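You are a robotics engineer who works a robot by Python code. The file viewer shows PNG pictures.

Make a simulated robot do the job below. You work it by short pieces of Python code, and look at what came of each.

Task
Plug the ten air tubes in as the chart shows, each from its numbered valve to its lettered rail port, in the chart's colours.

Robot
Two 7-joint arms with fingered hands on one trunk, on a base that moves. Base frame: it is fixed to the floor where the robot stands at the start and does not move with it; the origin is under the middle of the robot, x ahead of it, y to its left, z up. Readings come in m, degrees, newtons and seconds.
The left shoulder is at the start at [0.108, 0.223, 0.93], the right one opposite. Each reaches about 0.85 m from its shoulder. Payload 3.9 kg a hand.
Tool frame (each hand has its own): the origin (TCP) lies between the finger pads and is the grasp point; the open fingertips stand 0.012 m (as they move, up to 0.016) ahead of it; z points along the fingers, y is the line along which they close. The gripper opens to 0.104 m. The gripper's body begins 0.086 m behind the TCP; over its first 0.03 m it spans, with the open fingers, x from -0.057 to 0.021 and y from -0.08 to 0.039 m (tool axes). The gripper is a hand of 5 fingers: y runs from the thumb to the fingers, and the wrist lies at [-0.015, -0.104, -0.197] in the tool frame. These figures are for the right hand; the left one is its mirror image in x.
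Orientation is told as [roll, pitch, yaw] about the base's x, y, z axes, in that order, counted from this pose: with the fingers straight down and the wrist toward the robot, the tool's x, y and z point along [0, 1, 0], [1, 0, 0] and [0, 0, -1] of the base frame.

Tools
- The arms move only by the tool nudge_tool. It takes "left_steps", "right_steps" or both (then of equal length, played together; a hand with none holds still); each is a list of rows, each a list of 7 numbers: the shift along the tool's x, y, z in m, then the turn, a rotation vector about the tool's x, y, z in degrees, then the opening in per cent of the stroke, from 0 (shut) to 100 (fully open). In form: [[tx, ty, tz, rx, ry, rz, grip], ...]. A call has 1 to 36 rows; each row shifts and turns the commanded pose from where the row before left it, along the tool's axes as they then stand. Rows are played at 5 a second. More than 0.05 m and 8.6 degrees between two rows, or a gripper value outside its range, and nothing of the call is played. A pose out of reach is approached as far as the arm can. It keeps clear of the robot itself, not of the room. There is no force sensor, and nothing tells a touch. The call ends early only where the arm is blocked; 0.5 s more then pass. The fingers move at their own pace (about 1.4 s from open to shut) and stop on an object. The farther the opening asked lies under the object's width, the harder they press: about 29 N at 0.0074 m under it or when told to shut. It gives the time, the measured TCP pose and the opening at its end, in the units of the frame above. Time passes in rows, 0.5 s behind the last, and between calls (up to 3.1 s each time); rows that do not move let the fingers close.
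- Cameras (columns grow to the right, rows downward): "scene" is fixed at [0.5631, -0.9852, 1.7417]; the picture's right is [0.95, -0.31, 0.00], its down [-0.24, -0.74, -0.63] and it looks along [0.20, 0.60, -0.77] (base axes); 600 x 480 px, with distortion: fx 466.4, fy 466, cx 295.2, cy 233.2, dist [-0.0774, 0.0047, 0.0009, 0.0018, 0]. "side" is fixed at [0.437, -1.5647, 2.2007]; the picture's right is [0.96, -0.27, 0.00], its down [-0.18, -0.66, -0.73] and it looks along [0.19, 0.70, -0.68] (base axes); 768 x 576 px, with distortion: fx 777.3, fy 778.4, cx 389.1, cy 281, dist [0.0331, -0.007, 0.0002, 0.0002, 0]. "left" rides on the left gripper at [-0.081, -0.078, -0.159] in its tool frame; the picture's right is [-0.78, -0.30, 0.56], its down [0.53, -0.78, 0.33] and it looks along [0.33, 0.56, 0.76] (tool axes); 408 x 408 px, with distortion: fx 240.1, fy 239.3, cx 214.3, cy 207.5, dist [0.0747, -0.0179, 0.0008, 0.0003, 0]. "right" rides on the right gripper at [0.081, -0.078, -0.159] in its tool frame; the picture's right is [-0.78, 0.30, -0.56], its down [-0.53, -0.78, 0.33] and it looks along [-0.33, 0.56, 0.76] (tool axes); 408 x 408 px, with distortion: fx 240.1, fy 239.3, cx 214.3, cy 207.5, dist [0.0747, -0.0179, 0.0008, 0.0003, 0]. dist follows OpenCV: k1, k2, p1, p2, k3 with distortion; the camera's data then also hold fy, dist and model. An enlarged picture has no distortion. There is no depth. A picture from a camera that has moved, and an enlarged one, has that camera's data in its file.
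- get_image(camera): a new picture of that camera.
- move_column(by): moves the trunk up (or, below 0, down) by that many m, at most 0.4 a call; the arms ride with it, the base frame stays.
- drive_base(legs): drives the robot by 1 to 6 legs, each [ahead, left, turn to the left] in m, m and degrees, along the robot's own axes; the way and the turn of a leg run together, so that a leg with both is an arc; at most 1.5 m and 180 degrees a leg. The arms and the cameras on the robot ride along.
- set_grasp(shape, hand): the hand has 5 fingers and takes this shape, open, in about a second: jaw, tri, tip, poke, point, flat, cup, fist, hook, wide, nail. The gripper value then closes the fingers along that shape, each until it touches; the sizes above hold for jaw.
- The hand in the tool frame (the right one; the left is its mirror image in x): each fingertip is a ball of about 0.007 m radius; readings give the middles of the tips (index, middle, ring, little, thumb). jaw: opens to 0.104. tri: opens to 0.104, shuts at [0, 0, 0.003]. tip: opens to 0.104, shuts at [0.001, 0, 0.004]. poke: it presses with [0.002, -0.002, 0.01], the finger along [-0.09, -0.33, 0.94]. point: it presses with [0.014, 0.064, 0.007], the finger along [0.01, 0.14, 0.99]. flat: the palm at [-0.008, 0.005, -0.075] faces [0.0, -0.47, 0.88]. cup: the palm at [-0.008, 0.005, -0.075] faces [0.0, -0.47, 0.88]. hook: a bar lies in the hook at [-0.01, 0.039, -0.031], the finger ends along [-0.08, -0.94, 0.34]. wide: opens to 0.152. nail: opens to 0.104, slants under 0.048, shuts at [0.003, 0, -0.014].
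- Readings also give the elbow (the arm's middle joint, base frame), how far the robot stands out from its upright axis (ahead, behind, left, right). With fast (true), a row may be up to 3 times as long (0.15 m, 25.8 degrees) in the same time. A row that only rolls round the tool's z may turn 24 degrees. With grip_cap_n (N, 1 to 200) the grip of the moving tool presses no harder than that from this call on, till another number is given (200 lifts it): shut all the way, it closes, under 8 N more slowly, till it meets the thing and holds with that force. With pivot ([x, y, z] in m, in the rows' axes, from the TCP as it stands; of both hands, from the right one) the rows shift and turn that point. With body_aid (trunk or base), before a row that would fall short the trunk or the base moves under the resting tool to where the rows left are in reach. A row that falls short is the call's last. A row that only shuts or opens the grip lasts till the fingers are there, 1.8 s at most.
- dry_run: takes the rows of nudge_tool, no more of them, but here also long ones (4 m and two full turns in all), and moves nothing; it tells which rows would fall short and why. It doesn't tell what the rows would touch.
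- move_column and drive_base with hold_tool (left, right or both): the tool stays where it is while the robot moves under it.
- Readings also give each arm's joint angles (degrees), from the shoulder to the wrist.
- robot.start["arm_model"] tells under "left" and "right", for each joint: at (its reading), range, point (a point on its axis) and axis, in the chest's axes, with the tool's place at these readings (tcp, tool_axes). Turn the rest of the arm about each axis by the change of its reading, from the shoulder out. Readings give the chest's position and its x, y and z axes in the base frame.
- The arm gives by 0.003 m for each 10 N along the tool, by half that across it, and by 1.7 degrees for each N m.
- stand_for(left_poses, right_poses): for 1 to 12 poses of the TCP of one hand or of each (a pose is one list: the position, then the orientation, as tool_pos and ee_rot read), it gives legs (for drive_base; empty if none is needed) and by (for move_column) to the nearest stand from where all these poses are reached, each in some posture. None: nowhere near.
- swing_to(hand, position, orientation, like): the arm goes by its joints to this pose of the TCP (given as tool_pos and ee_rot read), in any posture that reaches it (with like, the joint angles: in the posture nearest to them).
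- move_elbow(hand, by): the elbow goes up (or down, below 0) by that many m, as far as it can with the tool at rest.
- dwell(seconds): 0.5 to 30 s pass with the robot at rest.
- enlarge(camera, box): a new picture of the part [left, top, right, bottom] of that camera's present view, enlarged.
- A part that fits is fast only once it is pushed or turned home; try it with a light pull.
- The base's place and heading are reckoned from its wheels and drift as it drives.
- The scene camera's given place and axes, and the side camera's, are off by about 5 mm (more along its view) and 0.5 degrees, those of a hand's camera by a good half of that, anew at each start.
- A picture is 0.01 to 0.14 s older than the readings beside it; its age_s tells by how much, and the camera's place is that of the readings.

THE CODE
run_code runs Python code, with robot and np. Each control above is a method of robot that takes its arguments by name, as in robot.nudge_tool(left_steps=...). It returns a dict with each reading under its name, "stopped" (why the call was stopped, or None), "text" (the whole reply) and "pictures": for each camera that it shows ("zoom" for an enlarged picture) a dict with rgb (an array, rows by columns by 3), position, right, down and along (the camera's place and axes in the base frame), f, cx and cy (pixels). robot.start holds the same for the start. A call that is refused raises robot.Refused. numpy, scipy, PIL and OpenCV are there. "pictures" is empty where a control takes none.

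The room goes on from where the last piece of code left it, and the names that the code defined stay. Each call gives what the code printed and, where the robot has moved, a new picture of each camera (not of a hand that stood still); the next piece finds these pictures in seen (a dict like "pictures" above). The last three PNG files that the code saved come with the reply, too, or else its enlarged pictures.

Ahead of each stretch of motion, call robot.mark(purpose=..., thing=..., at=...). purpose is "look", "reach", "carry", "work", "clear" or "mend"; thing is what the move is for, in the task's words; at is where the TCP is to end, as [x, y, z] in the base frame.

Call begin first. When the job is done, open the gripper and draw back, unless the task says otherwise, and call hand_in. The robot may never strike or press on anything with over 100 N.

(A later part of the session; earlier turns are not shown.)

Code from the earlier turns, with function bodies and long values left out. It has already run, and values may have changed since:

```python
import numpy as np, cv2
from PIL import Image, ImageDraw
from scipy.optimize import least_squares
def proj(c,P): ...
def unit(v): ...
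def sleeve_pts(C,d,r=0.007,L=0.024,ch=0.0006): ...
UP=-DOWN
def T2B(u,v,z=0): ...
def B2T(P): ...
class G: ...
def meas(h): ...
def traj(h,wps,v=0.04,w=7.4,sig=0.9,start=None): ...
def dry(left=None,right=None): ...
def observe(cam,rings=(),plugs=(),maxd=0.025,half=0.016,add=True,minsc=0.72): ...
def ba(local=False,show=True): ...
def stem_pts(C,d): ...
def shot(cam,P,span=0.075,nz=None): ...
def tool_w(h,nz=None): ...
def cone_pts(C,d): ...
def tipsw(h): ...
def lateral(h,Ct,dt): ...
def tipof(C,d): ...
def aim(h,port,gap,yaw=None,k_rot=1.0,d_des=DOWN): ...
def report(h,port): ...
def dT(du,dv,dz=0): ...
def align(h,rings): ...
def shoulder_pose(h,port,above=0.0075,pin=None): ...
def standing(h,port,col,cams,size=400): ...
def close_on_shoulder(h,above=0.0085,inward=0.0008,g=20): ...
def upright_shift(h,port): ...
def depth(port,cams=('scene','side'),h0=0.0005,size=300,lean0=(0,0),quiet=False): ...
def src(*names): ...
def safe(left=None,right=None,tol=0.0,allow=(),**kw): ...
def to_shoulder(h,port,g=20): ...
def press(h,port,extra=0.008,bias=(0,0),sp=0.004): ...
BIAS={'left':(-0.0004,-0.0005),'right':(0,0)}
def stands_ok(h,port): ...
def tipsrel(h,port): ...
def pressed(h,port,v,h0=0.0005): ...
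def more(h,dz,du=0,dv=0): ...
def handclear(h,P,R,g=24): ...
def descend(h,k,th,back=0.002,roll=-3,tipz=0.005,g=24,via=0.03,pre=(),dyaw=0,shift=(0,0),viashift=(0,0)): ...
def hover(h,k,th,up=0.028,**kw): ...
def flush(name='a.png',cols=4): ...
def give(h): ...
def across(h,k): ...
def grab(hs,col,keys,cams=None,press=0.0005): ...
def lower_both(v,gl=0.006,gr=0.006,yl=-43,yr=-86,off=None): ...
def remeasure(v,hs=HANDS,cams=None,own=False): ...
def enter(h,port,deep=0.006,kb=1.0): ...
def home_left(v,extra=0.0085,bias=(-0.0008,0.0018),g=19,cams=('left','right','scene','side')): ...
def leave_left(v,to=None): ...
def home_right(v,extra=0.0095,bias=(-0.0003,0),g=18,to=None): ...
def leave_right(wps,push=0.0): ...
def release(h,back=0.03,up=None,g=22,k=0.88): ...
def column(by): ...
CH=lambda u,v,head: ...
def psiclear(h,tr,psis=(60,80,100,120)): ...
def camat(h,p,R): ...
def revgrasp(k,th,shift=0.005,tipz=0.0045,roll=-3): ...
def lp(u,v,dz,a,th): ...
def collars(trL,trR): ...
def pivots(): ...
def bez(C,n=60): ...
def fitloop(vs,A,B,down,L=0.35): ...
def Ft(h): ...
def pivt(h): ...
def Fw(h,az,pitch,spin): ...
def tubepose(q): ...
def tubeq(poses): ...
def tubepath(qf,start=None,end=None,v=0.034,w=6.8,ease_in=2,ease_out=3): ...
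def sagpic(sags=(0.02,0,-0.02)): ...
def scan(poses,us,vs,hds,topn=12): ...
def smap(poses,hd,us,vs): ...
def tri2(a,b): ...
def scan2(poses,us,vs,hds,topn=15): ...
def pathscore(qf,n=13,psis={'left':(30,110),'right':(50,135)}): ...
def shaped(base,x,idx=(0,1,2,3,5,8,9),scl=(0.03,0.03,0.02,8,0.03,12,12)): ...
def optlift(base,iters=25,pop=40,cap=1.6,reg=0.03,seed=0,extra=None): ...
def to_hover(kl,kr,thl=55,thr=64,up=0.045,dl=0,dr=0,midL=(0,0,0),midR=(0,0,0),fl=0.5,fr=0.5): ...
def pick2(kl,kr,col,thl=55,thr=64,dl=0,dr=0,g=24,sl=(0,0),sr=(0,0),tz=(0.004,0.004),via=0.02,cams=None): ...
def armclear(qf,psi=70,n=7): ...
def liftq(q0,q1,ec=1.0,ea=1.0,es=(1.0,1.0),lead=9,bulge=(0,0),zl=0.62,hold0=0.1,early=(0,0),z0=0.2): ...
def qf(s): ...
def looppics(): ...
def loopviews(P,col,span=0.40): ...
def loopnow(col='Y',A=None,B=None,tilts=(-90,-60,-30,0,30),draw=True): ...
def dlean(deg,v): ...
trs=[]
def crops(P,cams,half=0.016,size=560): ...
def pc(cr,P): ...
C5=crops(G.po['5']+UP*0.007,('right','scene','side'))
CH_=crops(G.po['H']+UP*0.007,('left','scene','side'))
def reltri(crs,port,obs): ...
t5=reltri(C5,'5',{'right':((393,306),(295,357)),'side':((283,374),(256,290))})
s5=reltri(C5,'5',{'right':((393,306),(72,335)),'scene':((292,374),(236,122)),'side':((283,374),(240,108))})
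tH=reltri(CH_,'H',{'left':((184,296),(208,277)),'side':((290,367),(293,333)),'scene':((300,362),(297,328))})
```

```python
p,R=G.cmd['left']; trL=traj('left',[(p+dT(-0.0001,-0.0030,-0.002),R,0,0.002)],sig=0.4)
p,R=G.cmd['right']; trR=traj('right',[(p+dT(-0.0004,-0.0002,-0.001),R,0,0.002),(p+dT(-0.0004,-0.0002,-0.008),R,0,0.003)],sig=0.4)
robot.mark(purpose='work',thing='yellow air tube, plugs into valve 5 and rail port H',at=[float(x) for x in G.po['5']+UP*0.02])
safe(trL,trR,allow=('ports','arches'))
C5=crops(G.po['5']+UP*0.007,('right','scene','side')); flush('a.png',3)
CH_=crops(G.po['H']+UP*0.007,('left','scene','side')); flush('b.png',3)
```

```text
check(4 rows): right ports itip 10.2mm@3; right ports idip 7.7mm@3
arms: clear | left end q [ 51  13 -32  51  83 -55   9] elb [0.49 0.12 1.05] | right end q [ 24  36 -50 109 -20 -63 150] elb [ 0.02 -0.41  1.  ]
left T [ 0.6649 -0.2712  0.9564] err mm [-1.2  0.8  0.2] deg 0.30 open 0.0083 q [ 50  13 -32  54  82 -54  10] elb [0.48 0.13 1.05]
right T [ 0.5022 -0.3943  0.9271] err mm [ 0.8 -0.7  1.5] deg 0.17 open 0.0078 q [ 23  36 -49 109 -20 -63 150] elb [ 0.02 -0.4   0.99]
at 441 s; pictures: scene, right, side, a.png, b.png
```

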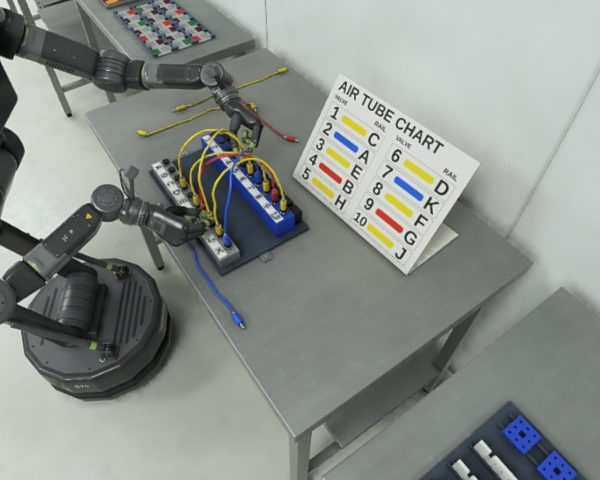

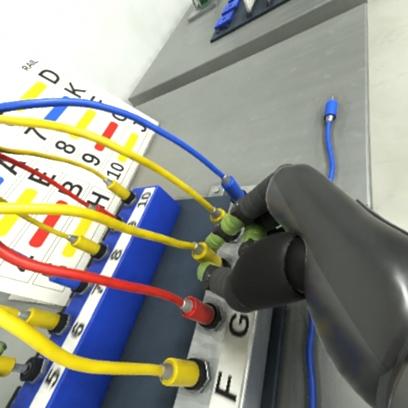

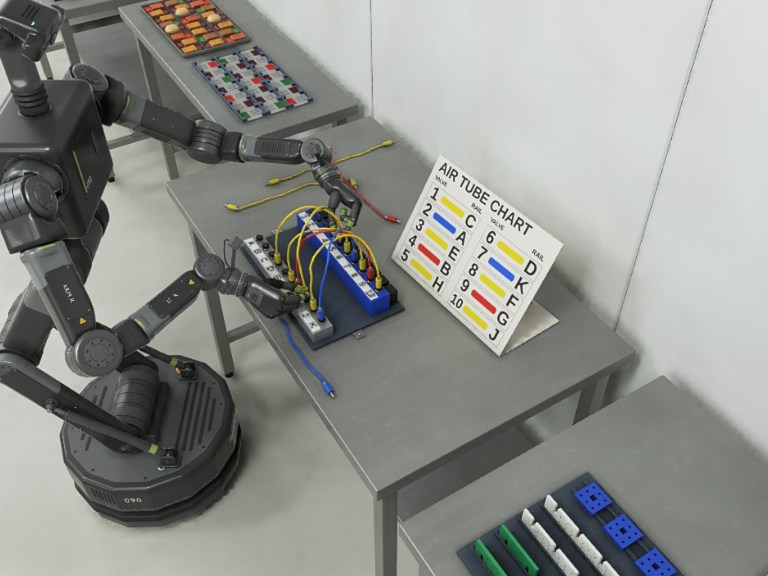

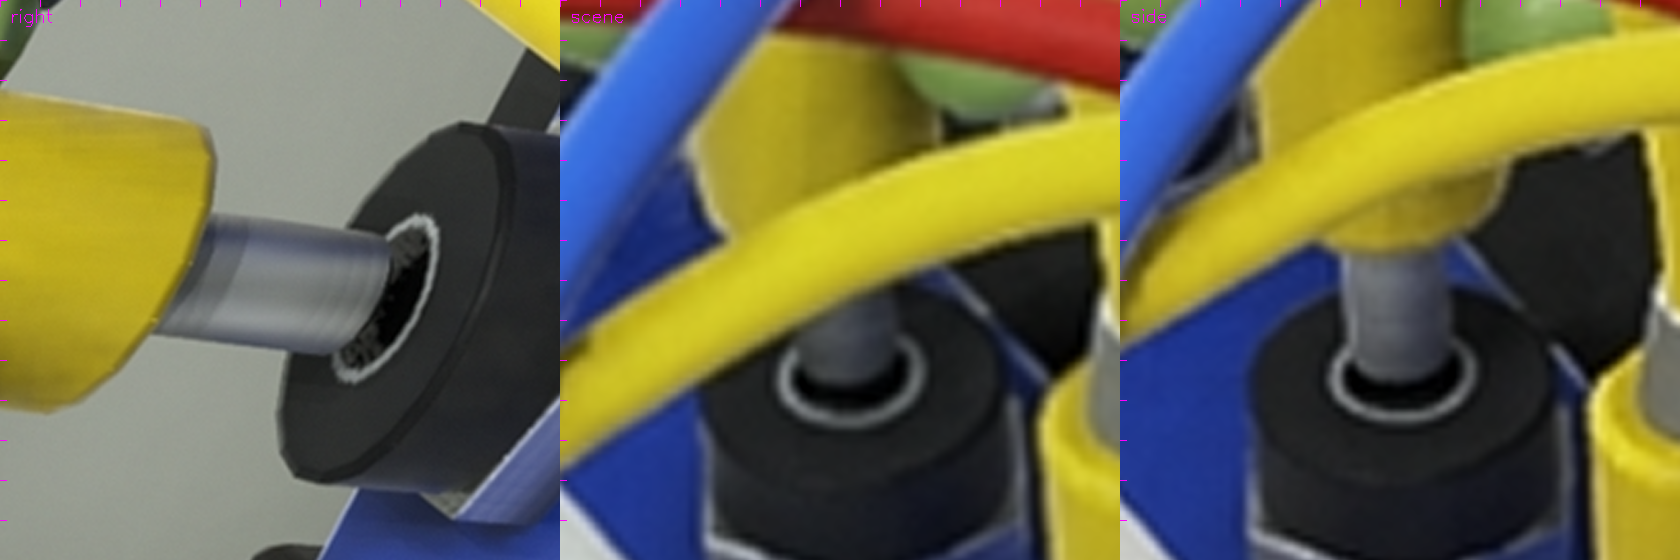

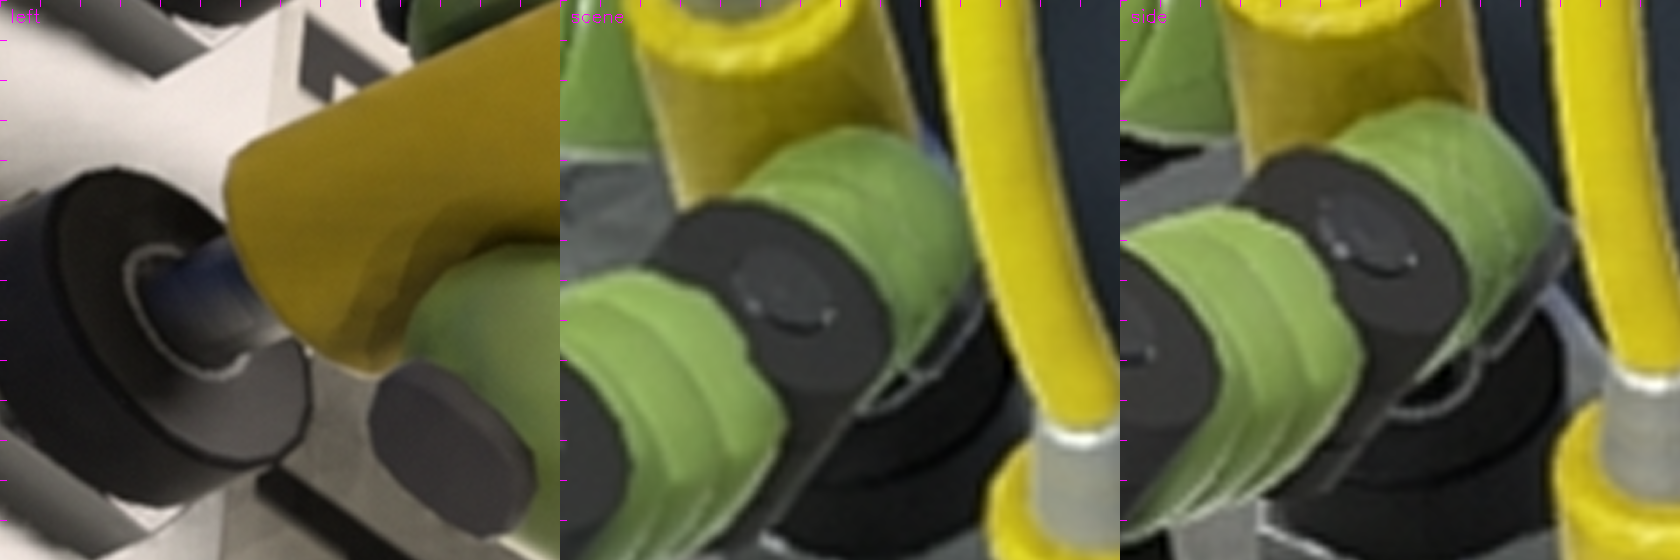

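```python
t5=reltri(C5,'5',{'right':((385,298),(357,293)),'side':((283,374),(280,349)),'scene':((292,374),(289,351))})
p,R=G.cmd['left']; s=-dT(*B2T(t5)[:2])
safe(traj('left',[(p+s-UP*0.0075,R,0,0.003)],sig=0.4),allow=('ports','arches'))
C5=crops(G.po['5']+UP*0.014,('right','scene','side'),half=0.024); flush('a.png',3)
CH_=crops(G.po['H']+UP*0.014,('left','scene','side'),half=0.024); flush('b.png',3)
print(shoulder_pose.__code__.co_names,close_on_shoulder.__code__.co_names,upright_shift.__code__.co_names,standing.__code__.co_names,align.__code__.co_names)
```

```text
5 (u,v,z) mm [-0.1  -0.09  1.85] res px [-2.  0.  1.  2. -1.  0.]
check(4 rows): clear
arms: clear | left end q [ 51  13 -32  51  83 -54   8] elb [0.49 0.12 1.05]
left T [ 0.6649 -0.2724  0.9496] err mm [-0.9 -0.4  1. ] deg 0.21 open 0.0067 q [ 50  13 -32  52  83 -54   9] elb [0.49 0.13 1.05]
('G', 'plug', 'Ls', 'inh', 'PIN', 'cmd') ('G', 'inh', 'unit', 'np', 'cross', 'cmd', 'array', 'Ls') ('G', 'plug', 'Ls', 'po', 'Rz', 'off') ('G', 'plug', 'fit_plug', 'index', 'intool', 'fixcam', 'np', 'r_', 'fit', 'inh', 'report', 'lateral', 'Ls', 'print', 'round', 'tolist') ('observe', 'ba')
at 442 s; pictures: scene, left, side, a.png, b.png
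```

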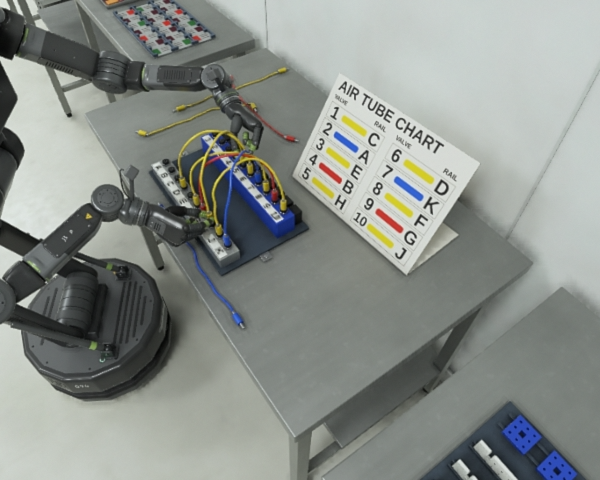

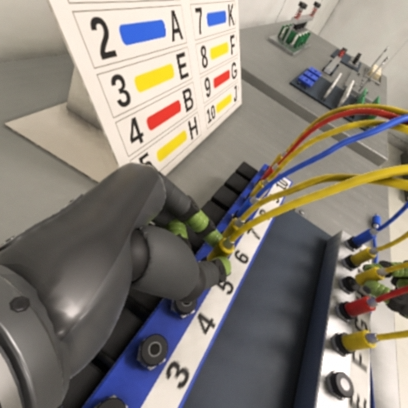

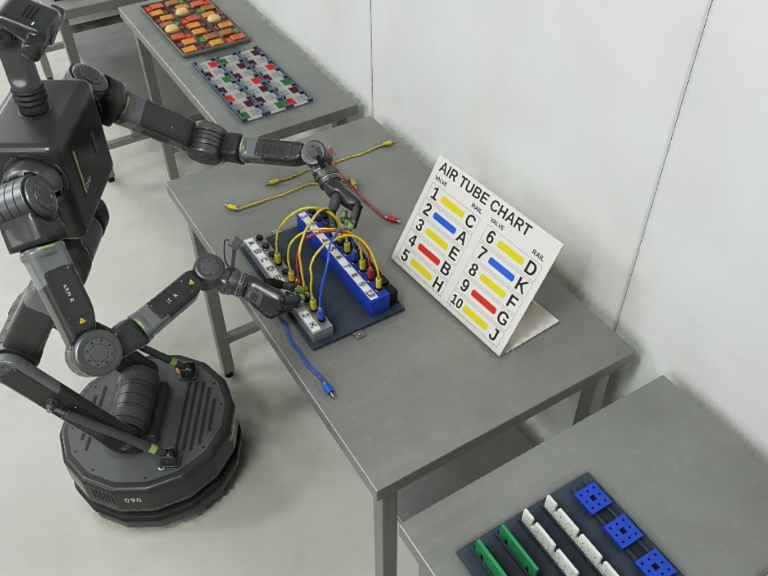

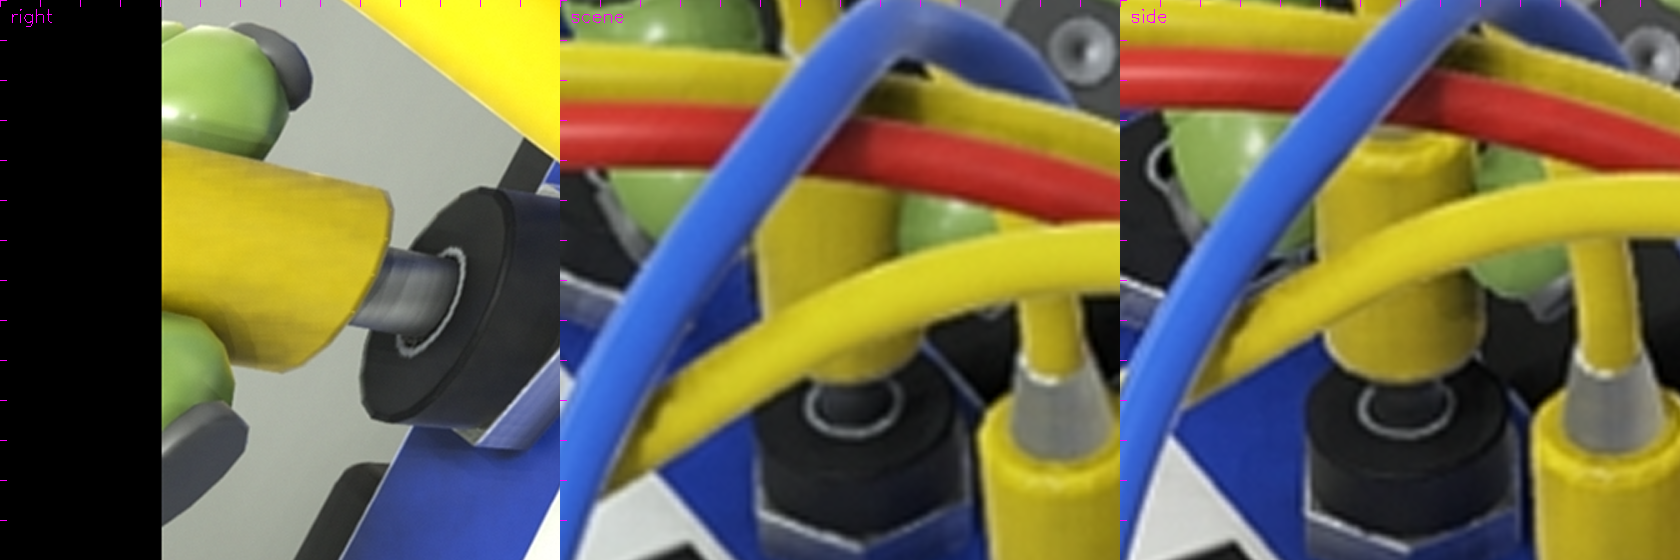

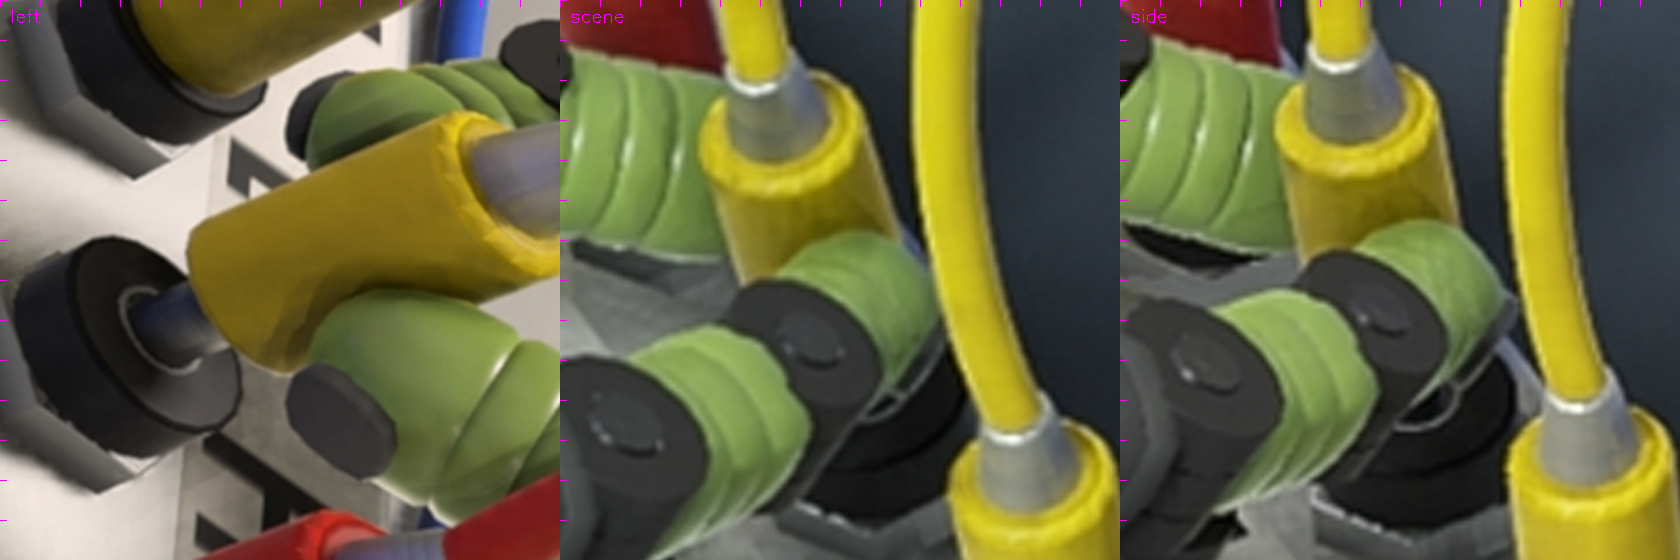

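```python
G.ims=[]
observe('left',rings=['1','2','3','4','E','C'],half=0.006,minsc=0.6); observe('right',rings=['4','E','C'],half=0.006,minsc=0.6); ba(local=True)
r5=depth('5',('right','scene','side'),h0=0.0095,size=360); rH=depth('H',('left','scene','side'),h0=0.009,size=360); print(r5,rH)
flush('a.png',4)
```

```text
left 3(0.3,-0.4)
right 
off [ -1.1 -13.7] -0.97 rms 0.29
 nz left [-0.1  0.   0.5] [-0.02 -0.04  0.08]
 nz right [ 0.  -0.5  0.7] [ 0.13  0.02 -0.02]
 nz left [-0.1  0.7 -0.4] [-0.07 -0.01 -0.01]
 nz left [-0.   0.2 -0.1] [-0.02 -0.   -0.  ]
5: sleeve 6.23 mm above the collar, lean -5.0 -7.5 [44, 47]
H: sleeve 11.09 mm above the collar, lean 4.2 0.7 [187, 62, 69]
(np.float64(0.006229478324146991), array([-5.0137, -7.5065]), array([ 0.7123, -0.0906,  0.9426]), array([-0.0468, -0.1484, -0.9878])) (np.float64(0.011092438078719437), array([4.1847, 0.7074]), array([ 0.593 , -0.2473,  0.9255]), array([ 0.0665,  0.0322, -0.9973]))
at 442 s; pictures: a.png
```

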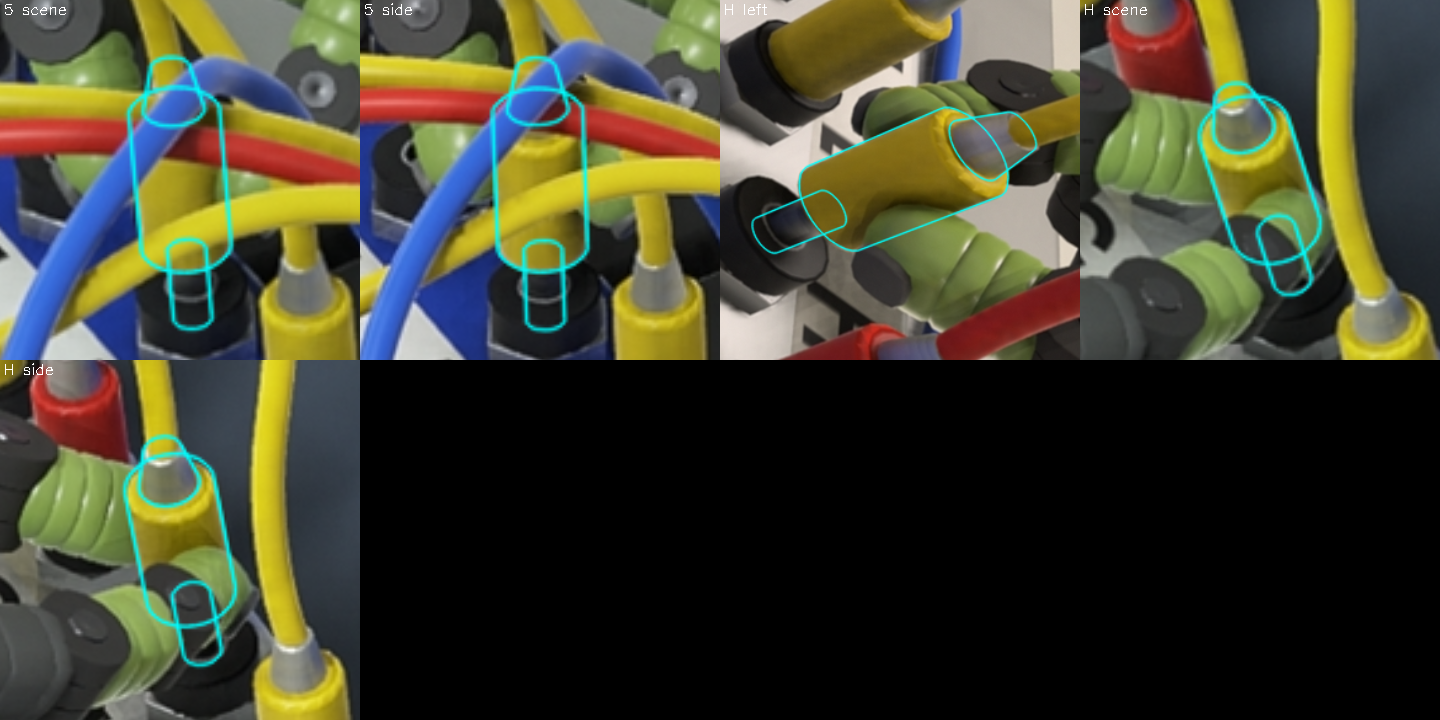

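```python
b5=reltri(C5,'5',{'right':((432,302),(335,281)),'side':((286,408),(283,328)),'scene':((293,408),(284,327))})
def setplug(h,port,hgt,lean):
    d=unit(T2B(np.tan(np.radians(lean[0])),np.tan(np.radians(lean[1])),-1.0)); C=G.po[port]-UP*0.002-d*(hgt+0.002+G.Ls/2)
    p,R=tool_w(h); G.plug[h]=(C,d); G.inh[h]=(R.T@(C-p),R.T@d); lateral(h,*G.inh[h]); report(h,port)
def showplug(h,cams,half=0.03,size=500):
    C,d=G.plug[h]; G.ims=[]
    for cam in cams:
        c=shot(cam,C,span=half*2.6); uv=proj(c,[C])[0]; z=(C-c['position'])@c['along']; r=half*c['f']/z; s=size/(2*r)
        M=np.array([[s,0,size/2-s*uv[0]],[0,s,size/2-s*uv[1]]]); im=cv2.warpAffine(c['rgb'],M,(size,size),flags=cv2.INTER_CUBIC)
        for pts in (sleeve_pts(C,d),cone_pts(C,d),stem_pts(C,d)):
            q=proj(c,pts)@M[:,:2].T+M[:,2]; cv2.polylines(im,[cv2.convexHull(q.astype(np.int32))],True,(0,255,255),1)
        for t in tipsw(h):
            q=proj(c,[t])[0]@M[:,:2].T+M[:,2]; cv2.circle(im,(int(q[0]),int(q[1])),int(0.007*c['f']/((t-c['position'])@c['along'])*s),(255,0,255),1)
        cv2.putText(im,cam,(6,16),0,0.5,(255,0,255),1); G.ims.append(im)
setplug('left','5',b5[2],(0.5,-1.5)); showplug('left',('left','right','scene','side')); flush('a.png',4)
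```

```text
5 (u,v,z) mm [-0.23 -0.67  9.45] res px [-4.  1. -1.  1.  1.  4.]
  plug against the tips: outward 0.2, along 1.6, across -0.9 mm
  left -> 5: tip off (u,v) 0.01 -0.03, height -3.25 mm; lean 0.5 -1.5 deg
Traceback (most recent call last):
  File "code272", line 16, in <module>
    setplug('left','5',b5[2],(0.5,-1.5)); showplug('left',('left','right','scene','side')); flush('a.png',4)
                                          ~~~~~~~~^^^^^^^^^^^^^^^^^^^^^^^^^^^^^^^^^^^^^^^^
  File "code272", line 9, in showplug
    c=shot(cam,C,span=half*2.6); uv=proj(c,[C])[0]; z=(C-c['position'])@c['along']; r=half*c['f']/z; s=size/(2*r)
                                    ~~~~^^^^^^^
TypeError: 'NoneType' object is not subscriptable
at 442 s; pictures: 4043_zoom.png
```

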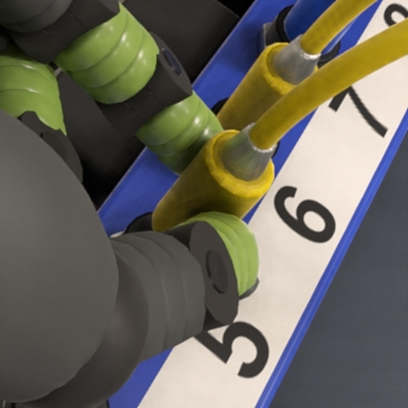

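```python
def showplug(h,cams,half=0.03,size=500):
    C,d=G.plug[h]; G.ims=[]
    for cam in cams:
        c=shot(cam,C,span=half*2.6)
        if c is None: print(cam,'out of view'); continue
        uv=proj(c,[C])[0]; z=(C-c['position'])@c['along']; r=half*c['f']/z; s=size/(2*r)
        M=np.array([[s,0,size/2-s*uv[0]],[0,s,size/2-s*uv[1]]]); im=cv2.warpAffine(c['rgb'],M,(size,size),flags=cv2.INTER_CUBIC)
        for pts in (sleeve_pts(C,d),cone_pts(C,d),stem_pts(C,d)):
            q=proj(c,pts)@M[:,:2].T+M[:,2]; cv2.polylines(im,[cv2.convexHull(q.astype(np.int32))],True,(0,255,255),1)
        for t in tipsw(h):
            q=proj(c,[t])[0]@M[:,:2].T+M[:,2]; cv2.circle(im,(int(q[0]),int(q[1])),int(0.007*c['f']/((t-c['position'])@c['along'])*s),(255,0,255),1)
        cv2.putText(im,cam,(6,16),0,0.5,(255,0,255),1); G.ims.append(im)
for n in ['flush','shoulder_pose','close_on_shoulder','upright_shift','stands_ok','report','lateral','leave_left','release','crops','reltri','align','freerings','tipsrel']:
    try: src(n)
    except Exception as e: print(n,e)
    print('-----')
setplug('right','H',0.010,(4,0.7))
showplug('left',('left','right','scene','side'),size=400); A=list(G.ims)
showplug('right',('left','right','scene','side'),size=400); G.ims=A+G.ims
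flush()
```

```text
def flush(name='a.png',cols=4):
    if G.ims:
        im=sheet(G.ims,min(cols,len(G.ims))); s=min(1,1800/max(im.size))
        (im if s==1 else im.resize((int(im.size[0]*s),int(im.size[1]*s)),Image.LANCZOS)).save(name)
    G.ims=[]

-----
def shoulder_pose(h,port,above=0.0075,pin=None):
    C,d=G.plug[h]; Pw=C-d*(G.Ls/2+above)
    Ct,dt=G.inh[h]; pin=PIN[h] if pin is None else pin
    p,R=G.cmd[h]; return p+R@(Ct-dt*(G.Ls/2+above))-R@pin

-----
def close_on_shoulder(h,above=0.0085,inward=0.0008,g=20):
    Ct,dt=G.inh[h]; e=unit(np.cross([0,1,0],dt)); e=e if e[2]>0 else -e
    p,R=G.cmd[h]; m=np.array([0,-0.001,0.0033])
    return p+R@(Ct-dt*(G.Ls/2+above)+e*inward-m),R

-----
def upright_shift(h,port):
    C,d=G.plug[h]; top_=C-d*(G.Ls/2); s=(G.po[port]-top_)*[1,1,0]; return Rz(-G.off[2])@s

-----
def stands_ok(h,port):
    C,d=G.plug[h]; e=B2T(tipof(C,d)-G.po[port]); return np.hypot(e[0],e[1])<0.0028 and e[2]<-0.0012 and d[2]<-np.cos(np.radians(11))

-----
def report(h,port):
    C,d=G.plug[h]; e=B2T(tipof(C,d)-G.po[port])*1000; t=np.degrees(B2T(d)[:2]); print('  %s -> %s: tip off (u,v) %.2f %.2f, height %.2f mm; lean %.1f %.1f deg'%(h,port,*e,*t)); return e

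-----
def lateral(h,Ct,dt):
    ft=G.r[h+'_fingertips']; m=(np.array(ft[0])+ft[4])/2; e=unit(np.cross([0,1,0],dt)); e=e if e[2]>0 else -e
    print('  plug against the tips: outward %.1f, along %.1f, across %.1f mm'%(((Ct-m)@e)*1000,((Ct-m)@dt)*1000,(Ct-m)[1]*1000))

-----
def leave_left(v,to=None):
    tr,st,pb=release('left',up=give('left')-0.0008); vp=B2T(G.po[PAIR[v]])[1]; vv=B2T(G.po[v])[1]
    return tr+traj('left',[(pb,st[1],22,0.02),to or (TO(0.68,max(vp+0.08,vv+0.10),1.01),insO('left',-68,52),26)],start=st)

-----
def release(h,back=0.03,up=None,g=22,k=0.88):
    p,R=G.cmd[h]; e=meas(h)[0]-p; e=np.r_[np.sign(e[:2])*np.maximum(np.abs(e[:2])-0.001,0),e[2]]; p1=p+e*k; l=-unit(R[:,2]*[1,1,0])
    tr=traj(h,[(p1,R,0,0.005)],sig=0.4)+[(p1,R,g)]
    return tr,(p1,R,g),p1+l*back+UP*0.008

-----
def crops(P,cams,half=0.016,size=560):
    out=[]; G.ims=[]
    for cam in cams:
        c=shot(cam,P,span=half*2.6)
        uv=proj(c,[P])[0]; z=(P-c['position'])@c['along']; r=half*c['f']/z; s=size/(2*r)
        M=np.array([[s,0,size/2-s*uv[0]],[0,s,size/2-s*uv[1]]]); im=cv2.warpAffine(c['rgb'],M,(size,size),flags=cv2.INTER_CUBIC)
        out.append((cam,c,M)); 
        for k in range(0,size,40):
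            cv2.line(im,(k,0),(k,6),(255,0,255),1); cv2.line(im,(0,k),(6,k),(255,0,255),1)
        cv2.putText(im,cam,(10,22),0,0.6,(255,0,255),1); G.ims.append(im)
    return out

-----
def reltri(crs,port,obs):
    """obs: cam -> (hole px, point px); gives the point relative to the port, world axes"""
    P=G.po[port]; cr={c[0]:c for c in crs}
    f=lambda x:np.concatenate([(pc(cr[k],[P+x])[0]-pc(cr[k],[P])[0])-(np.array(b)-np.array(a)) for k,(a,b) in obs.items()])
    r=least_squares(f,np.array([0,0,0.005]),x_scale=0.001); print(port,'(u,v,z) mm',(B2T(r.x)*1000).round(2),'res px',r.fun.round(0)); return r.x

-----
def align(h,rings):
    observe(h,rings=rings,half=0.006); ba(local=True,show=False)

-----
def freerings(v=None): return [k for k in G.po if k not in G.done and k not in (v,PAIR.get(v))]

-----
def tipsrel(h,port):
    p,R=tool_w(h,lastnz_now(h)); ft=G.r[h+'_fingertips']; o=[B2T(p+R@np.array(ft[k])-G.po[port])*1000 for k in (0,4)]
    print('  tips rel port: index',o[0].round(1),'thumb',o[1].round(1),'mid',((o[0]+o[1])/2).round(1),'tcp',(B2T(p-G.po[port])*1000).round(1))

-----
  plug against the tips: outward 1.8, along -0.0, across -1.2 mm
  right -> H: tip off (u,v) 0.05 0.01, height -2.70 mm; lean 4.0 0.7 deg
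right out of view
at 442 s; pictures: a.png
```

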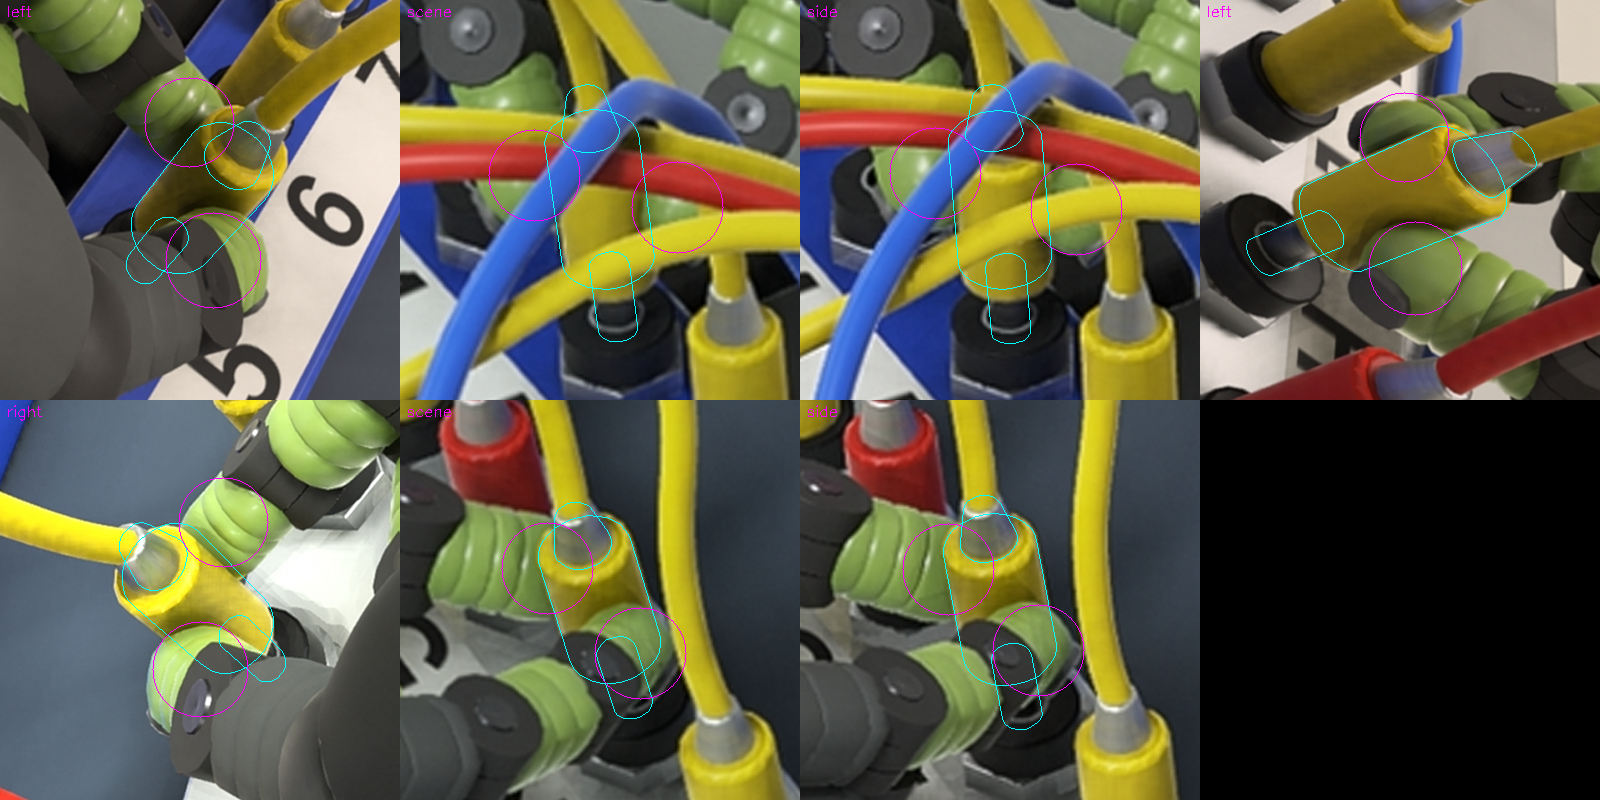

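```python
robot.mark(purpose='work',thing='yellow air tube',at=[float(x) for x in G.po['5']+UP*0.035])
safe(to_shoulder('left','5',g=19),allow=('ports','arches'))
C0,d0=G.plug['left']
showplug('left',('left','scene','side'),size=500); flush()
print(G.cmd['left'][0],meas('left')[0])
```

```text
check(7 rows): clear
arms: clear | left end q [ 51  13 -32  54  82 -55  12] elb [0.49 0.12 1.05]
left T [ 0.6633 -0.2713  0.9673] err mm [-0.8  1.6  0.5] deg 0.32 open 0.0218 q [ 51  14 -34  55  83 -54  12] elb [0.49 0.14 1.05]
[ 0.7135 -0.0766  0.9668] [ 0.7127 -0.075   0.9673]
at 445 s; pictures: scene, left, side, a.png
```

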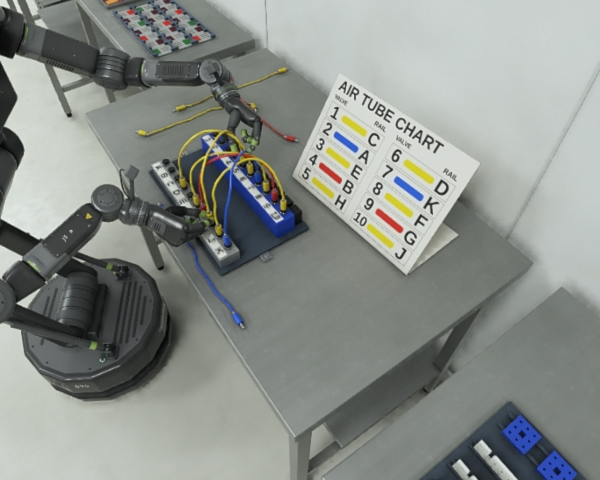

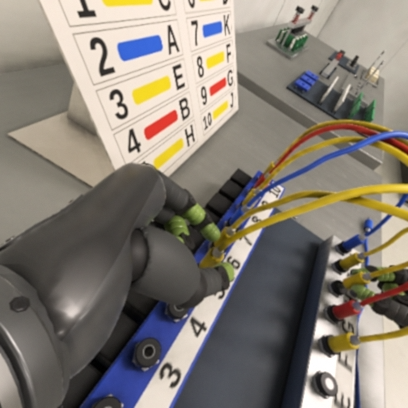

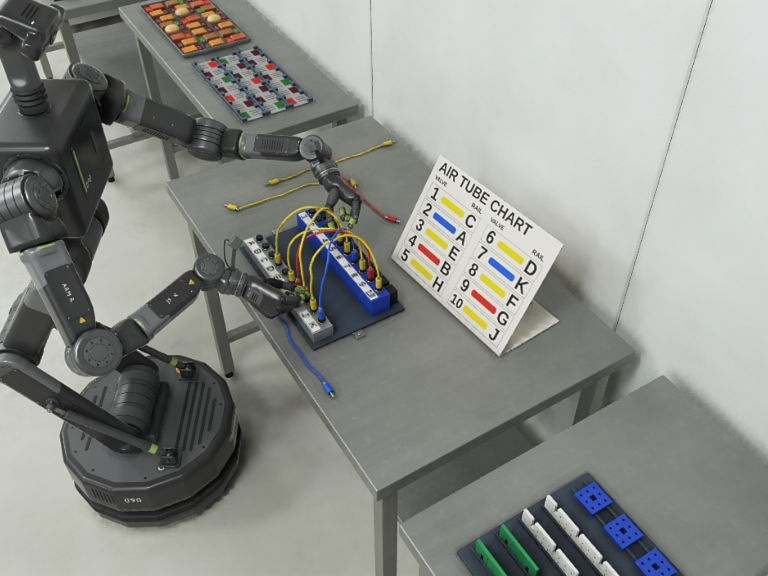

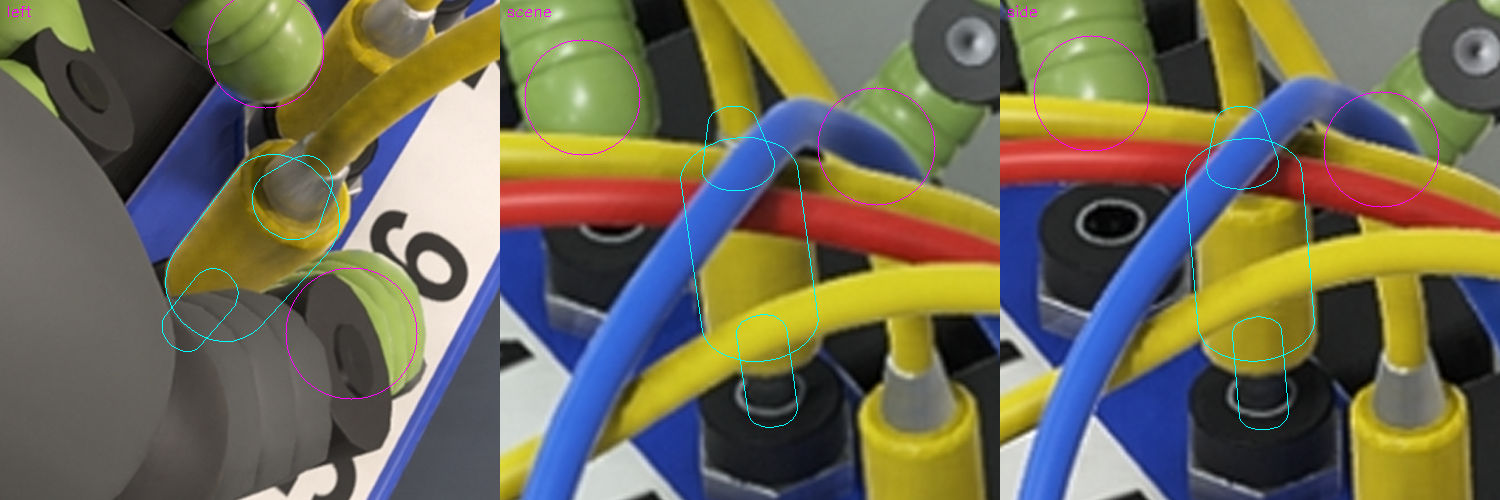

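```python
G.ims=[]
r=depth('5',('left','scene','side'),h0=0.008,size=500,lean0=(0.5,-1.5)); 
flush()
print(G.inh['left'], G.plug['left'])
p,R=tool_w('left'); print(R.T@(r[2]-p),R.T@r[3]); print(R.T@(G.plug['left'][0]-p))
```

```text
5: sleeve 8.77 mm above the collar, lean 1.0 1.5 [205, 41, 48]
(array([ 0.001 , -0.0016,  0.0051]), array([0.8208, 0.0663, 0.5674])) (array([ 0.7111, -0.0929,  0.946 ]), array([ 0.0157, -0.0227, -0.9996]))
[0.0157 0.0019 0.0159] [0.8449 0.0389 0.5334]
[0.0157 0.0012 0.0147]
at 445 s; pictures: a.png
```

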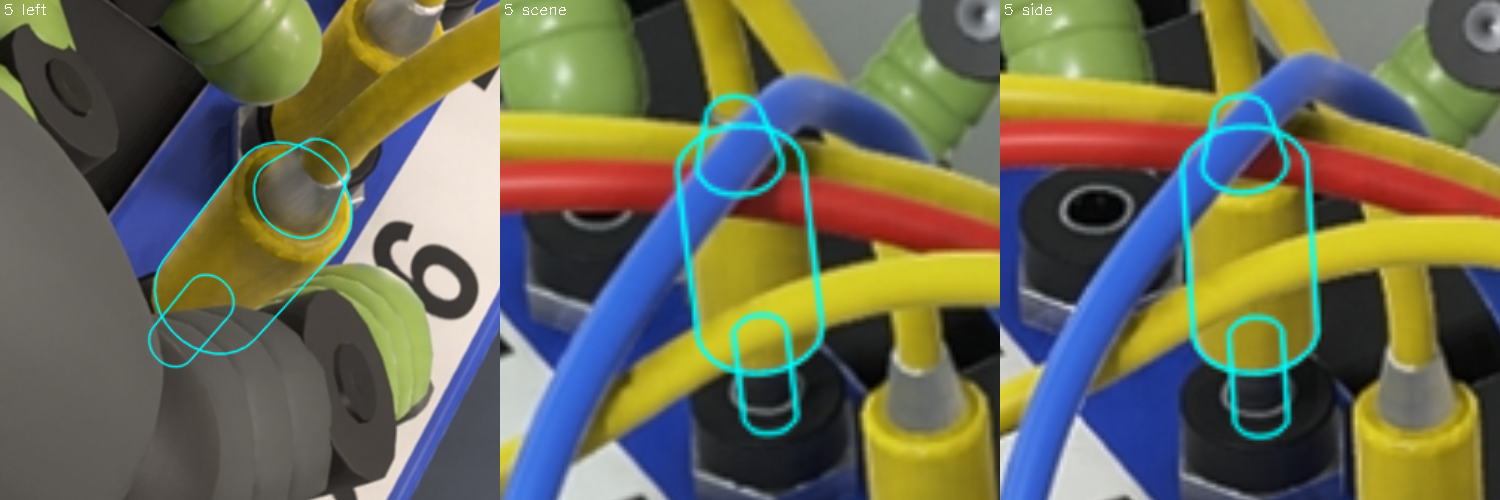

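```python
G.plug['left']=(r[2],r[3]); G.ims=[]
Pk=G.plug['left']
standing('left','5','Y',('left','scene','side'),size=500); print(stands_ok('left','5'), G.inh['left'])
flush()
```

```text
left -> 5: tip off (u,v) -0.44 -1.36, height -3.03 mm; lean 0.2 0.0 deg
  plug against the tips: outward 2.1, along 0.2, across 2.4 mm
   [203, 43, 52] [[0.3, 0.4], [0.2, -0.2], [0.2, -0.1]]
True (array([0.0146, 0.0027, 0.0157]), array([0.8294, 0.0453, 0.5569]))
at 445 s; pictures: a.png
```

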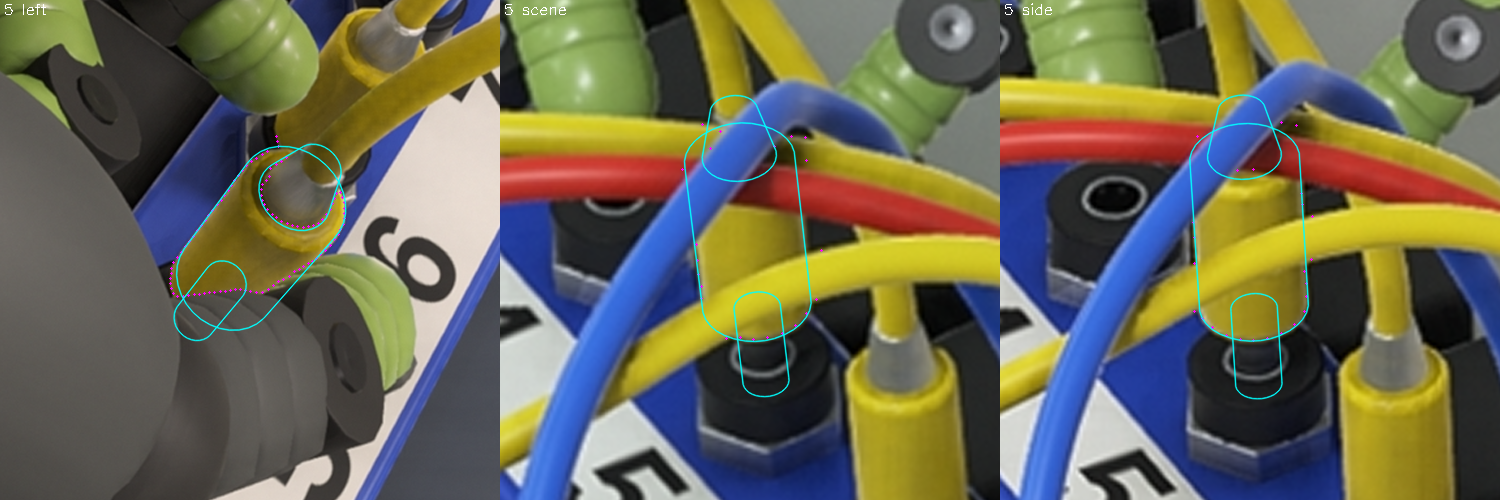

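```python
G.plug['left']=Pk
G.inh['left']=(np.array([0.0150,0.0024,0.0158]),unit(np.array([0.835,0.043,0.548])))
safe(press('left','5',extra=0.0085,bias=(0.0002,0.0012)),allow=('ports','arches'),grip_cap_n=12)
G.ims=[]
r=depth('5',('left','scene','side'),h0=0.0,size=500); tipsrel('left','5'); print('give %.1f'%((meas('left')[0]-G.cmd['left'][0])[2]*1000))
flush()
```

```text
shift [0.8 2.1 0. ] remaining 8.8
check(10 rows): clear
arms: clear | left end q [ 51  13 -34  51  85 -53   8] elb [0.49 0.12 1.06]
left T [ 0.6634 -0.2756  0.9601] err mm [-0.6 -0.9  8.9] deg 0.71 open 0.0 q [ 51  13 -33  53  84 -54  10] elb [0.49 0.13 1.05]
5: sleeve 5.59 mm above the collar, lean -7.5 -1.8 [25, 48, 45]
  tips rel port: index [ 1.7 -6.7 37.6] thumb [-4.8 -0.3 37.6] mid [-1.6 -3.5 37.6] tcp [ 1.9 -1.  36.4]
give 8.9
at 448 s; pictures: scene, left, side, a.png
```

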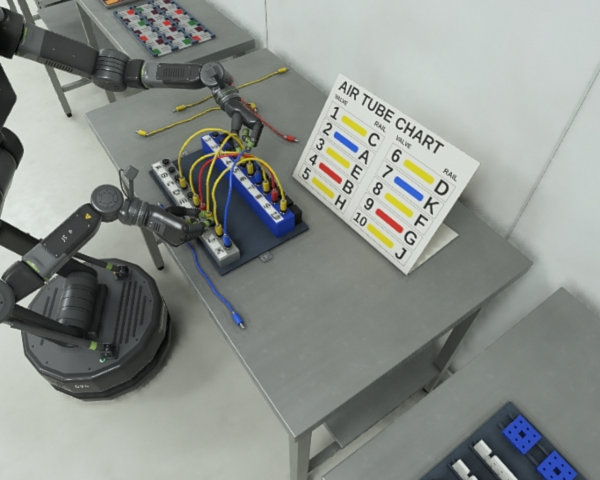

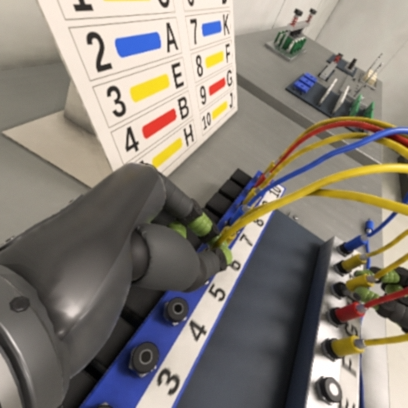

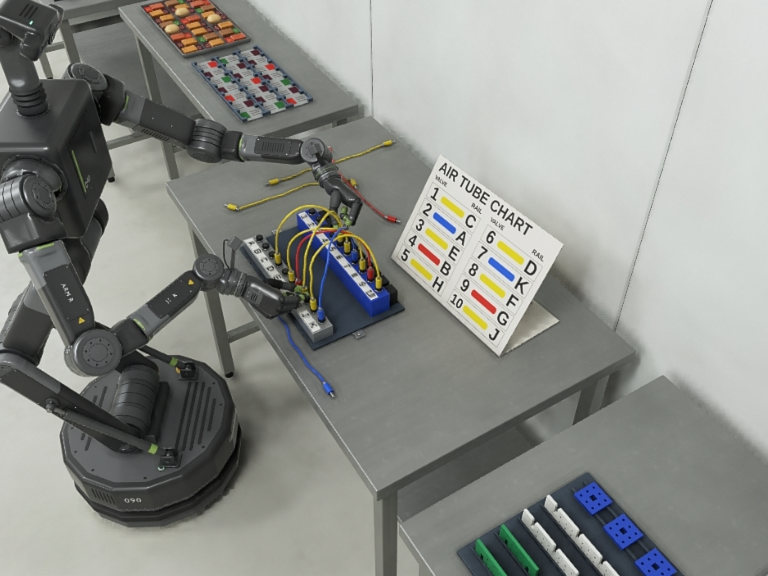

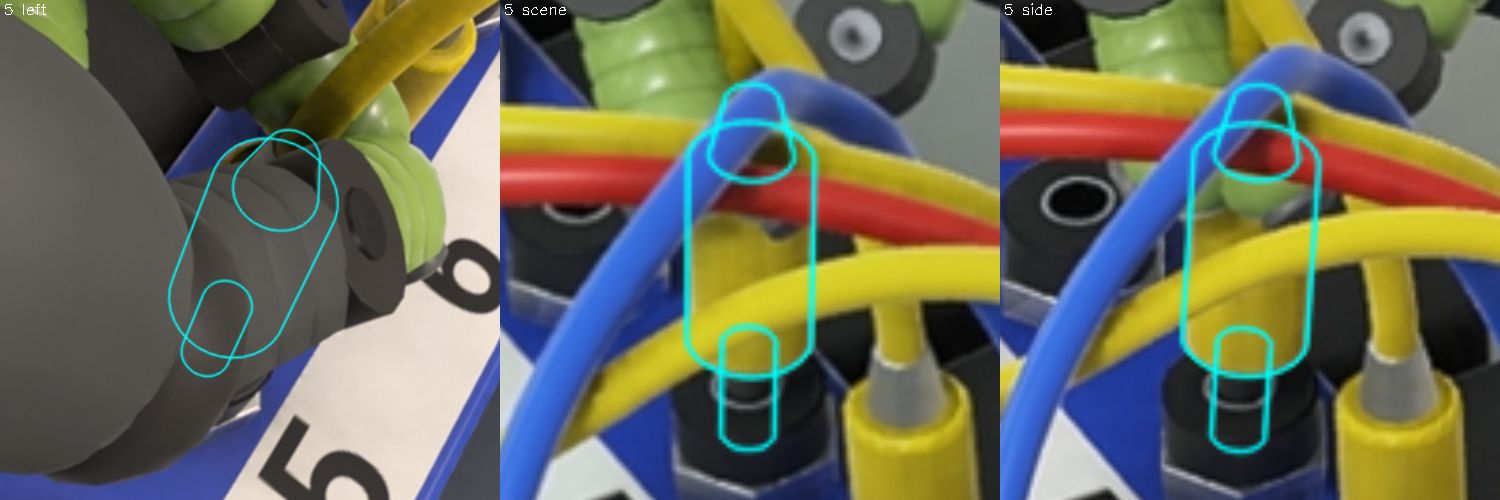

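```python
P=G.po['5']+UP*0.012
C=crops(P,('scene','side'),half=0.028,size=850); flush('a.png')
for c in ('right',):
    cc=robot.get_image(camera=c)['pictures'][c]; Image.fromarray(cc['rgb']).resize((816,816),Image.LANCZOS).save('b.png')
print(G.r['left_fingertips'])
```

```text
[[-0.0035, 0.0036, 0.0029], [0.0086, -0.0028, -0.0592], [0.0248, -0.0039, -0.0666], [0.037, -0.0057, -0.0699], [-0.0031, -0.0055, 0.0028]]
at 448 s; pictures: a.png, b.png
```

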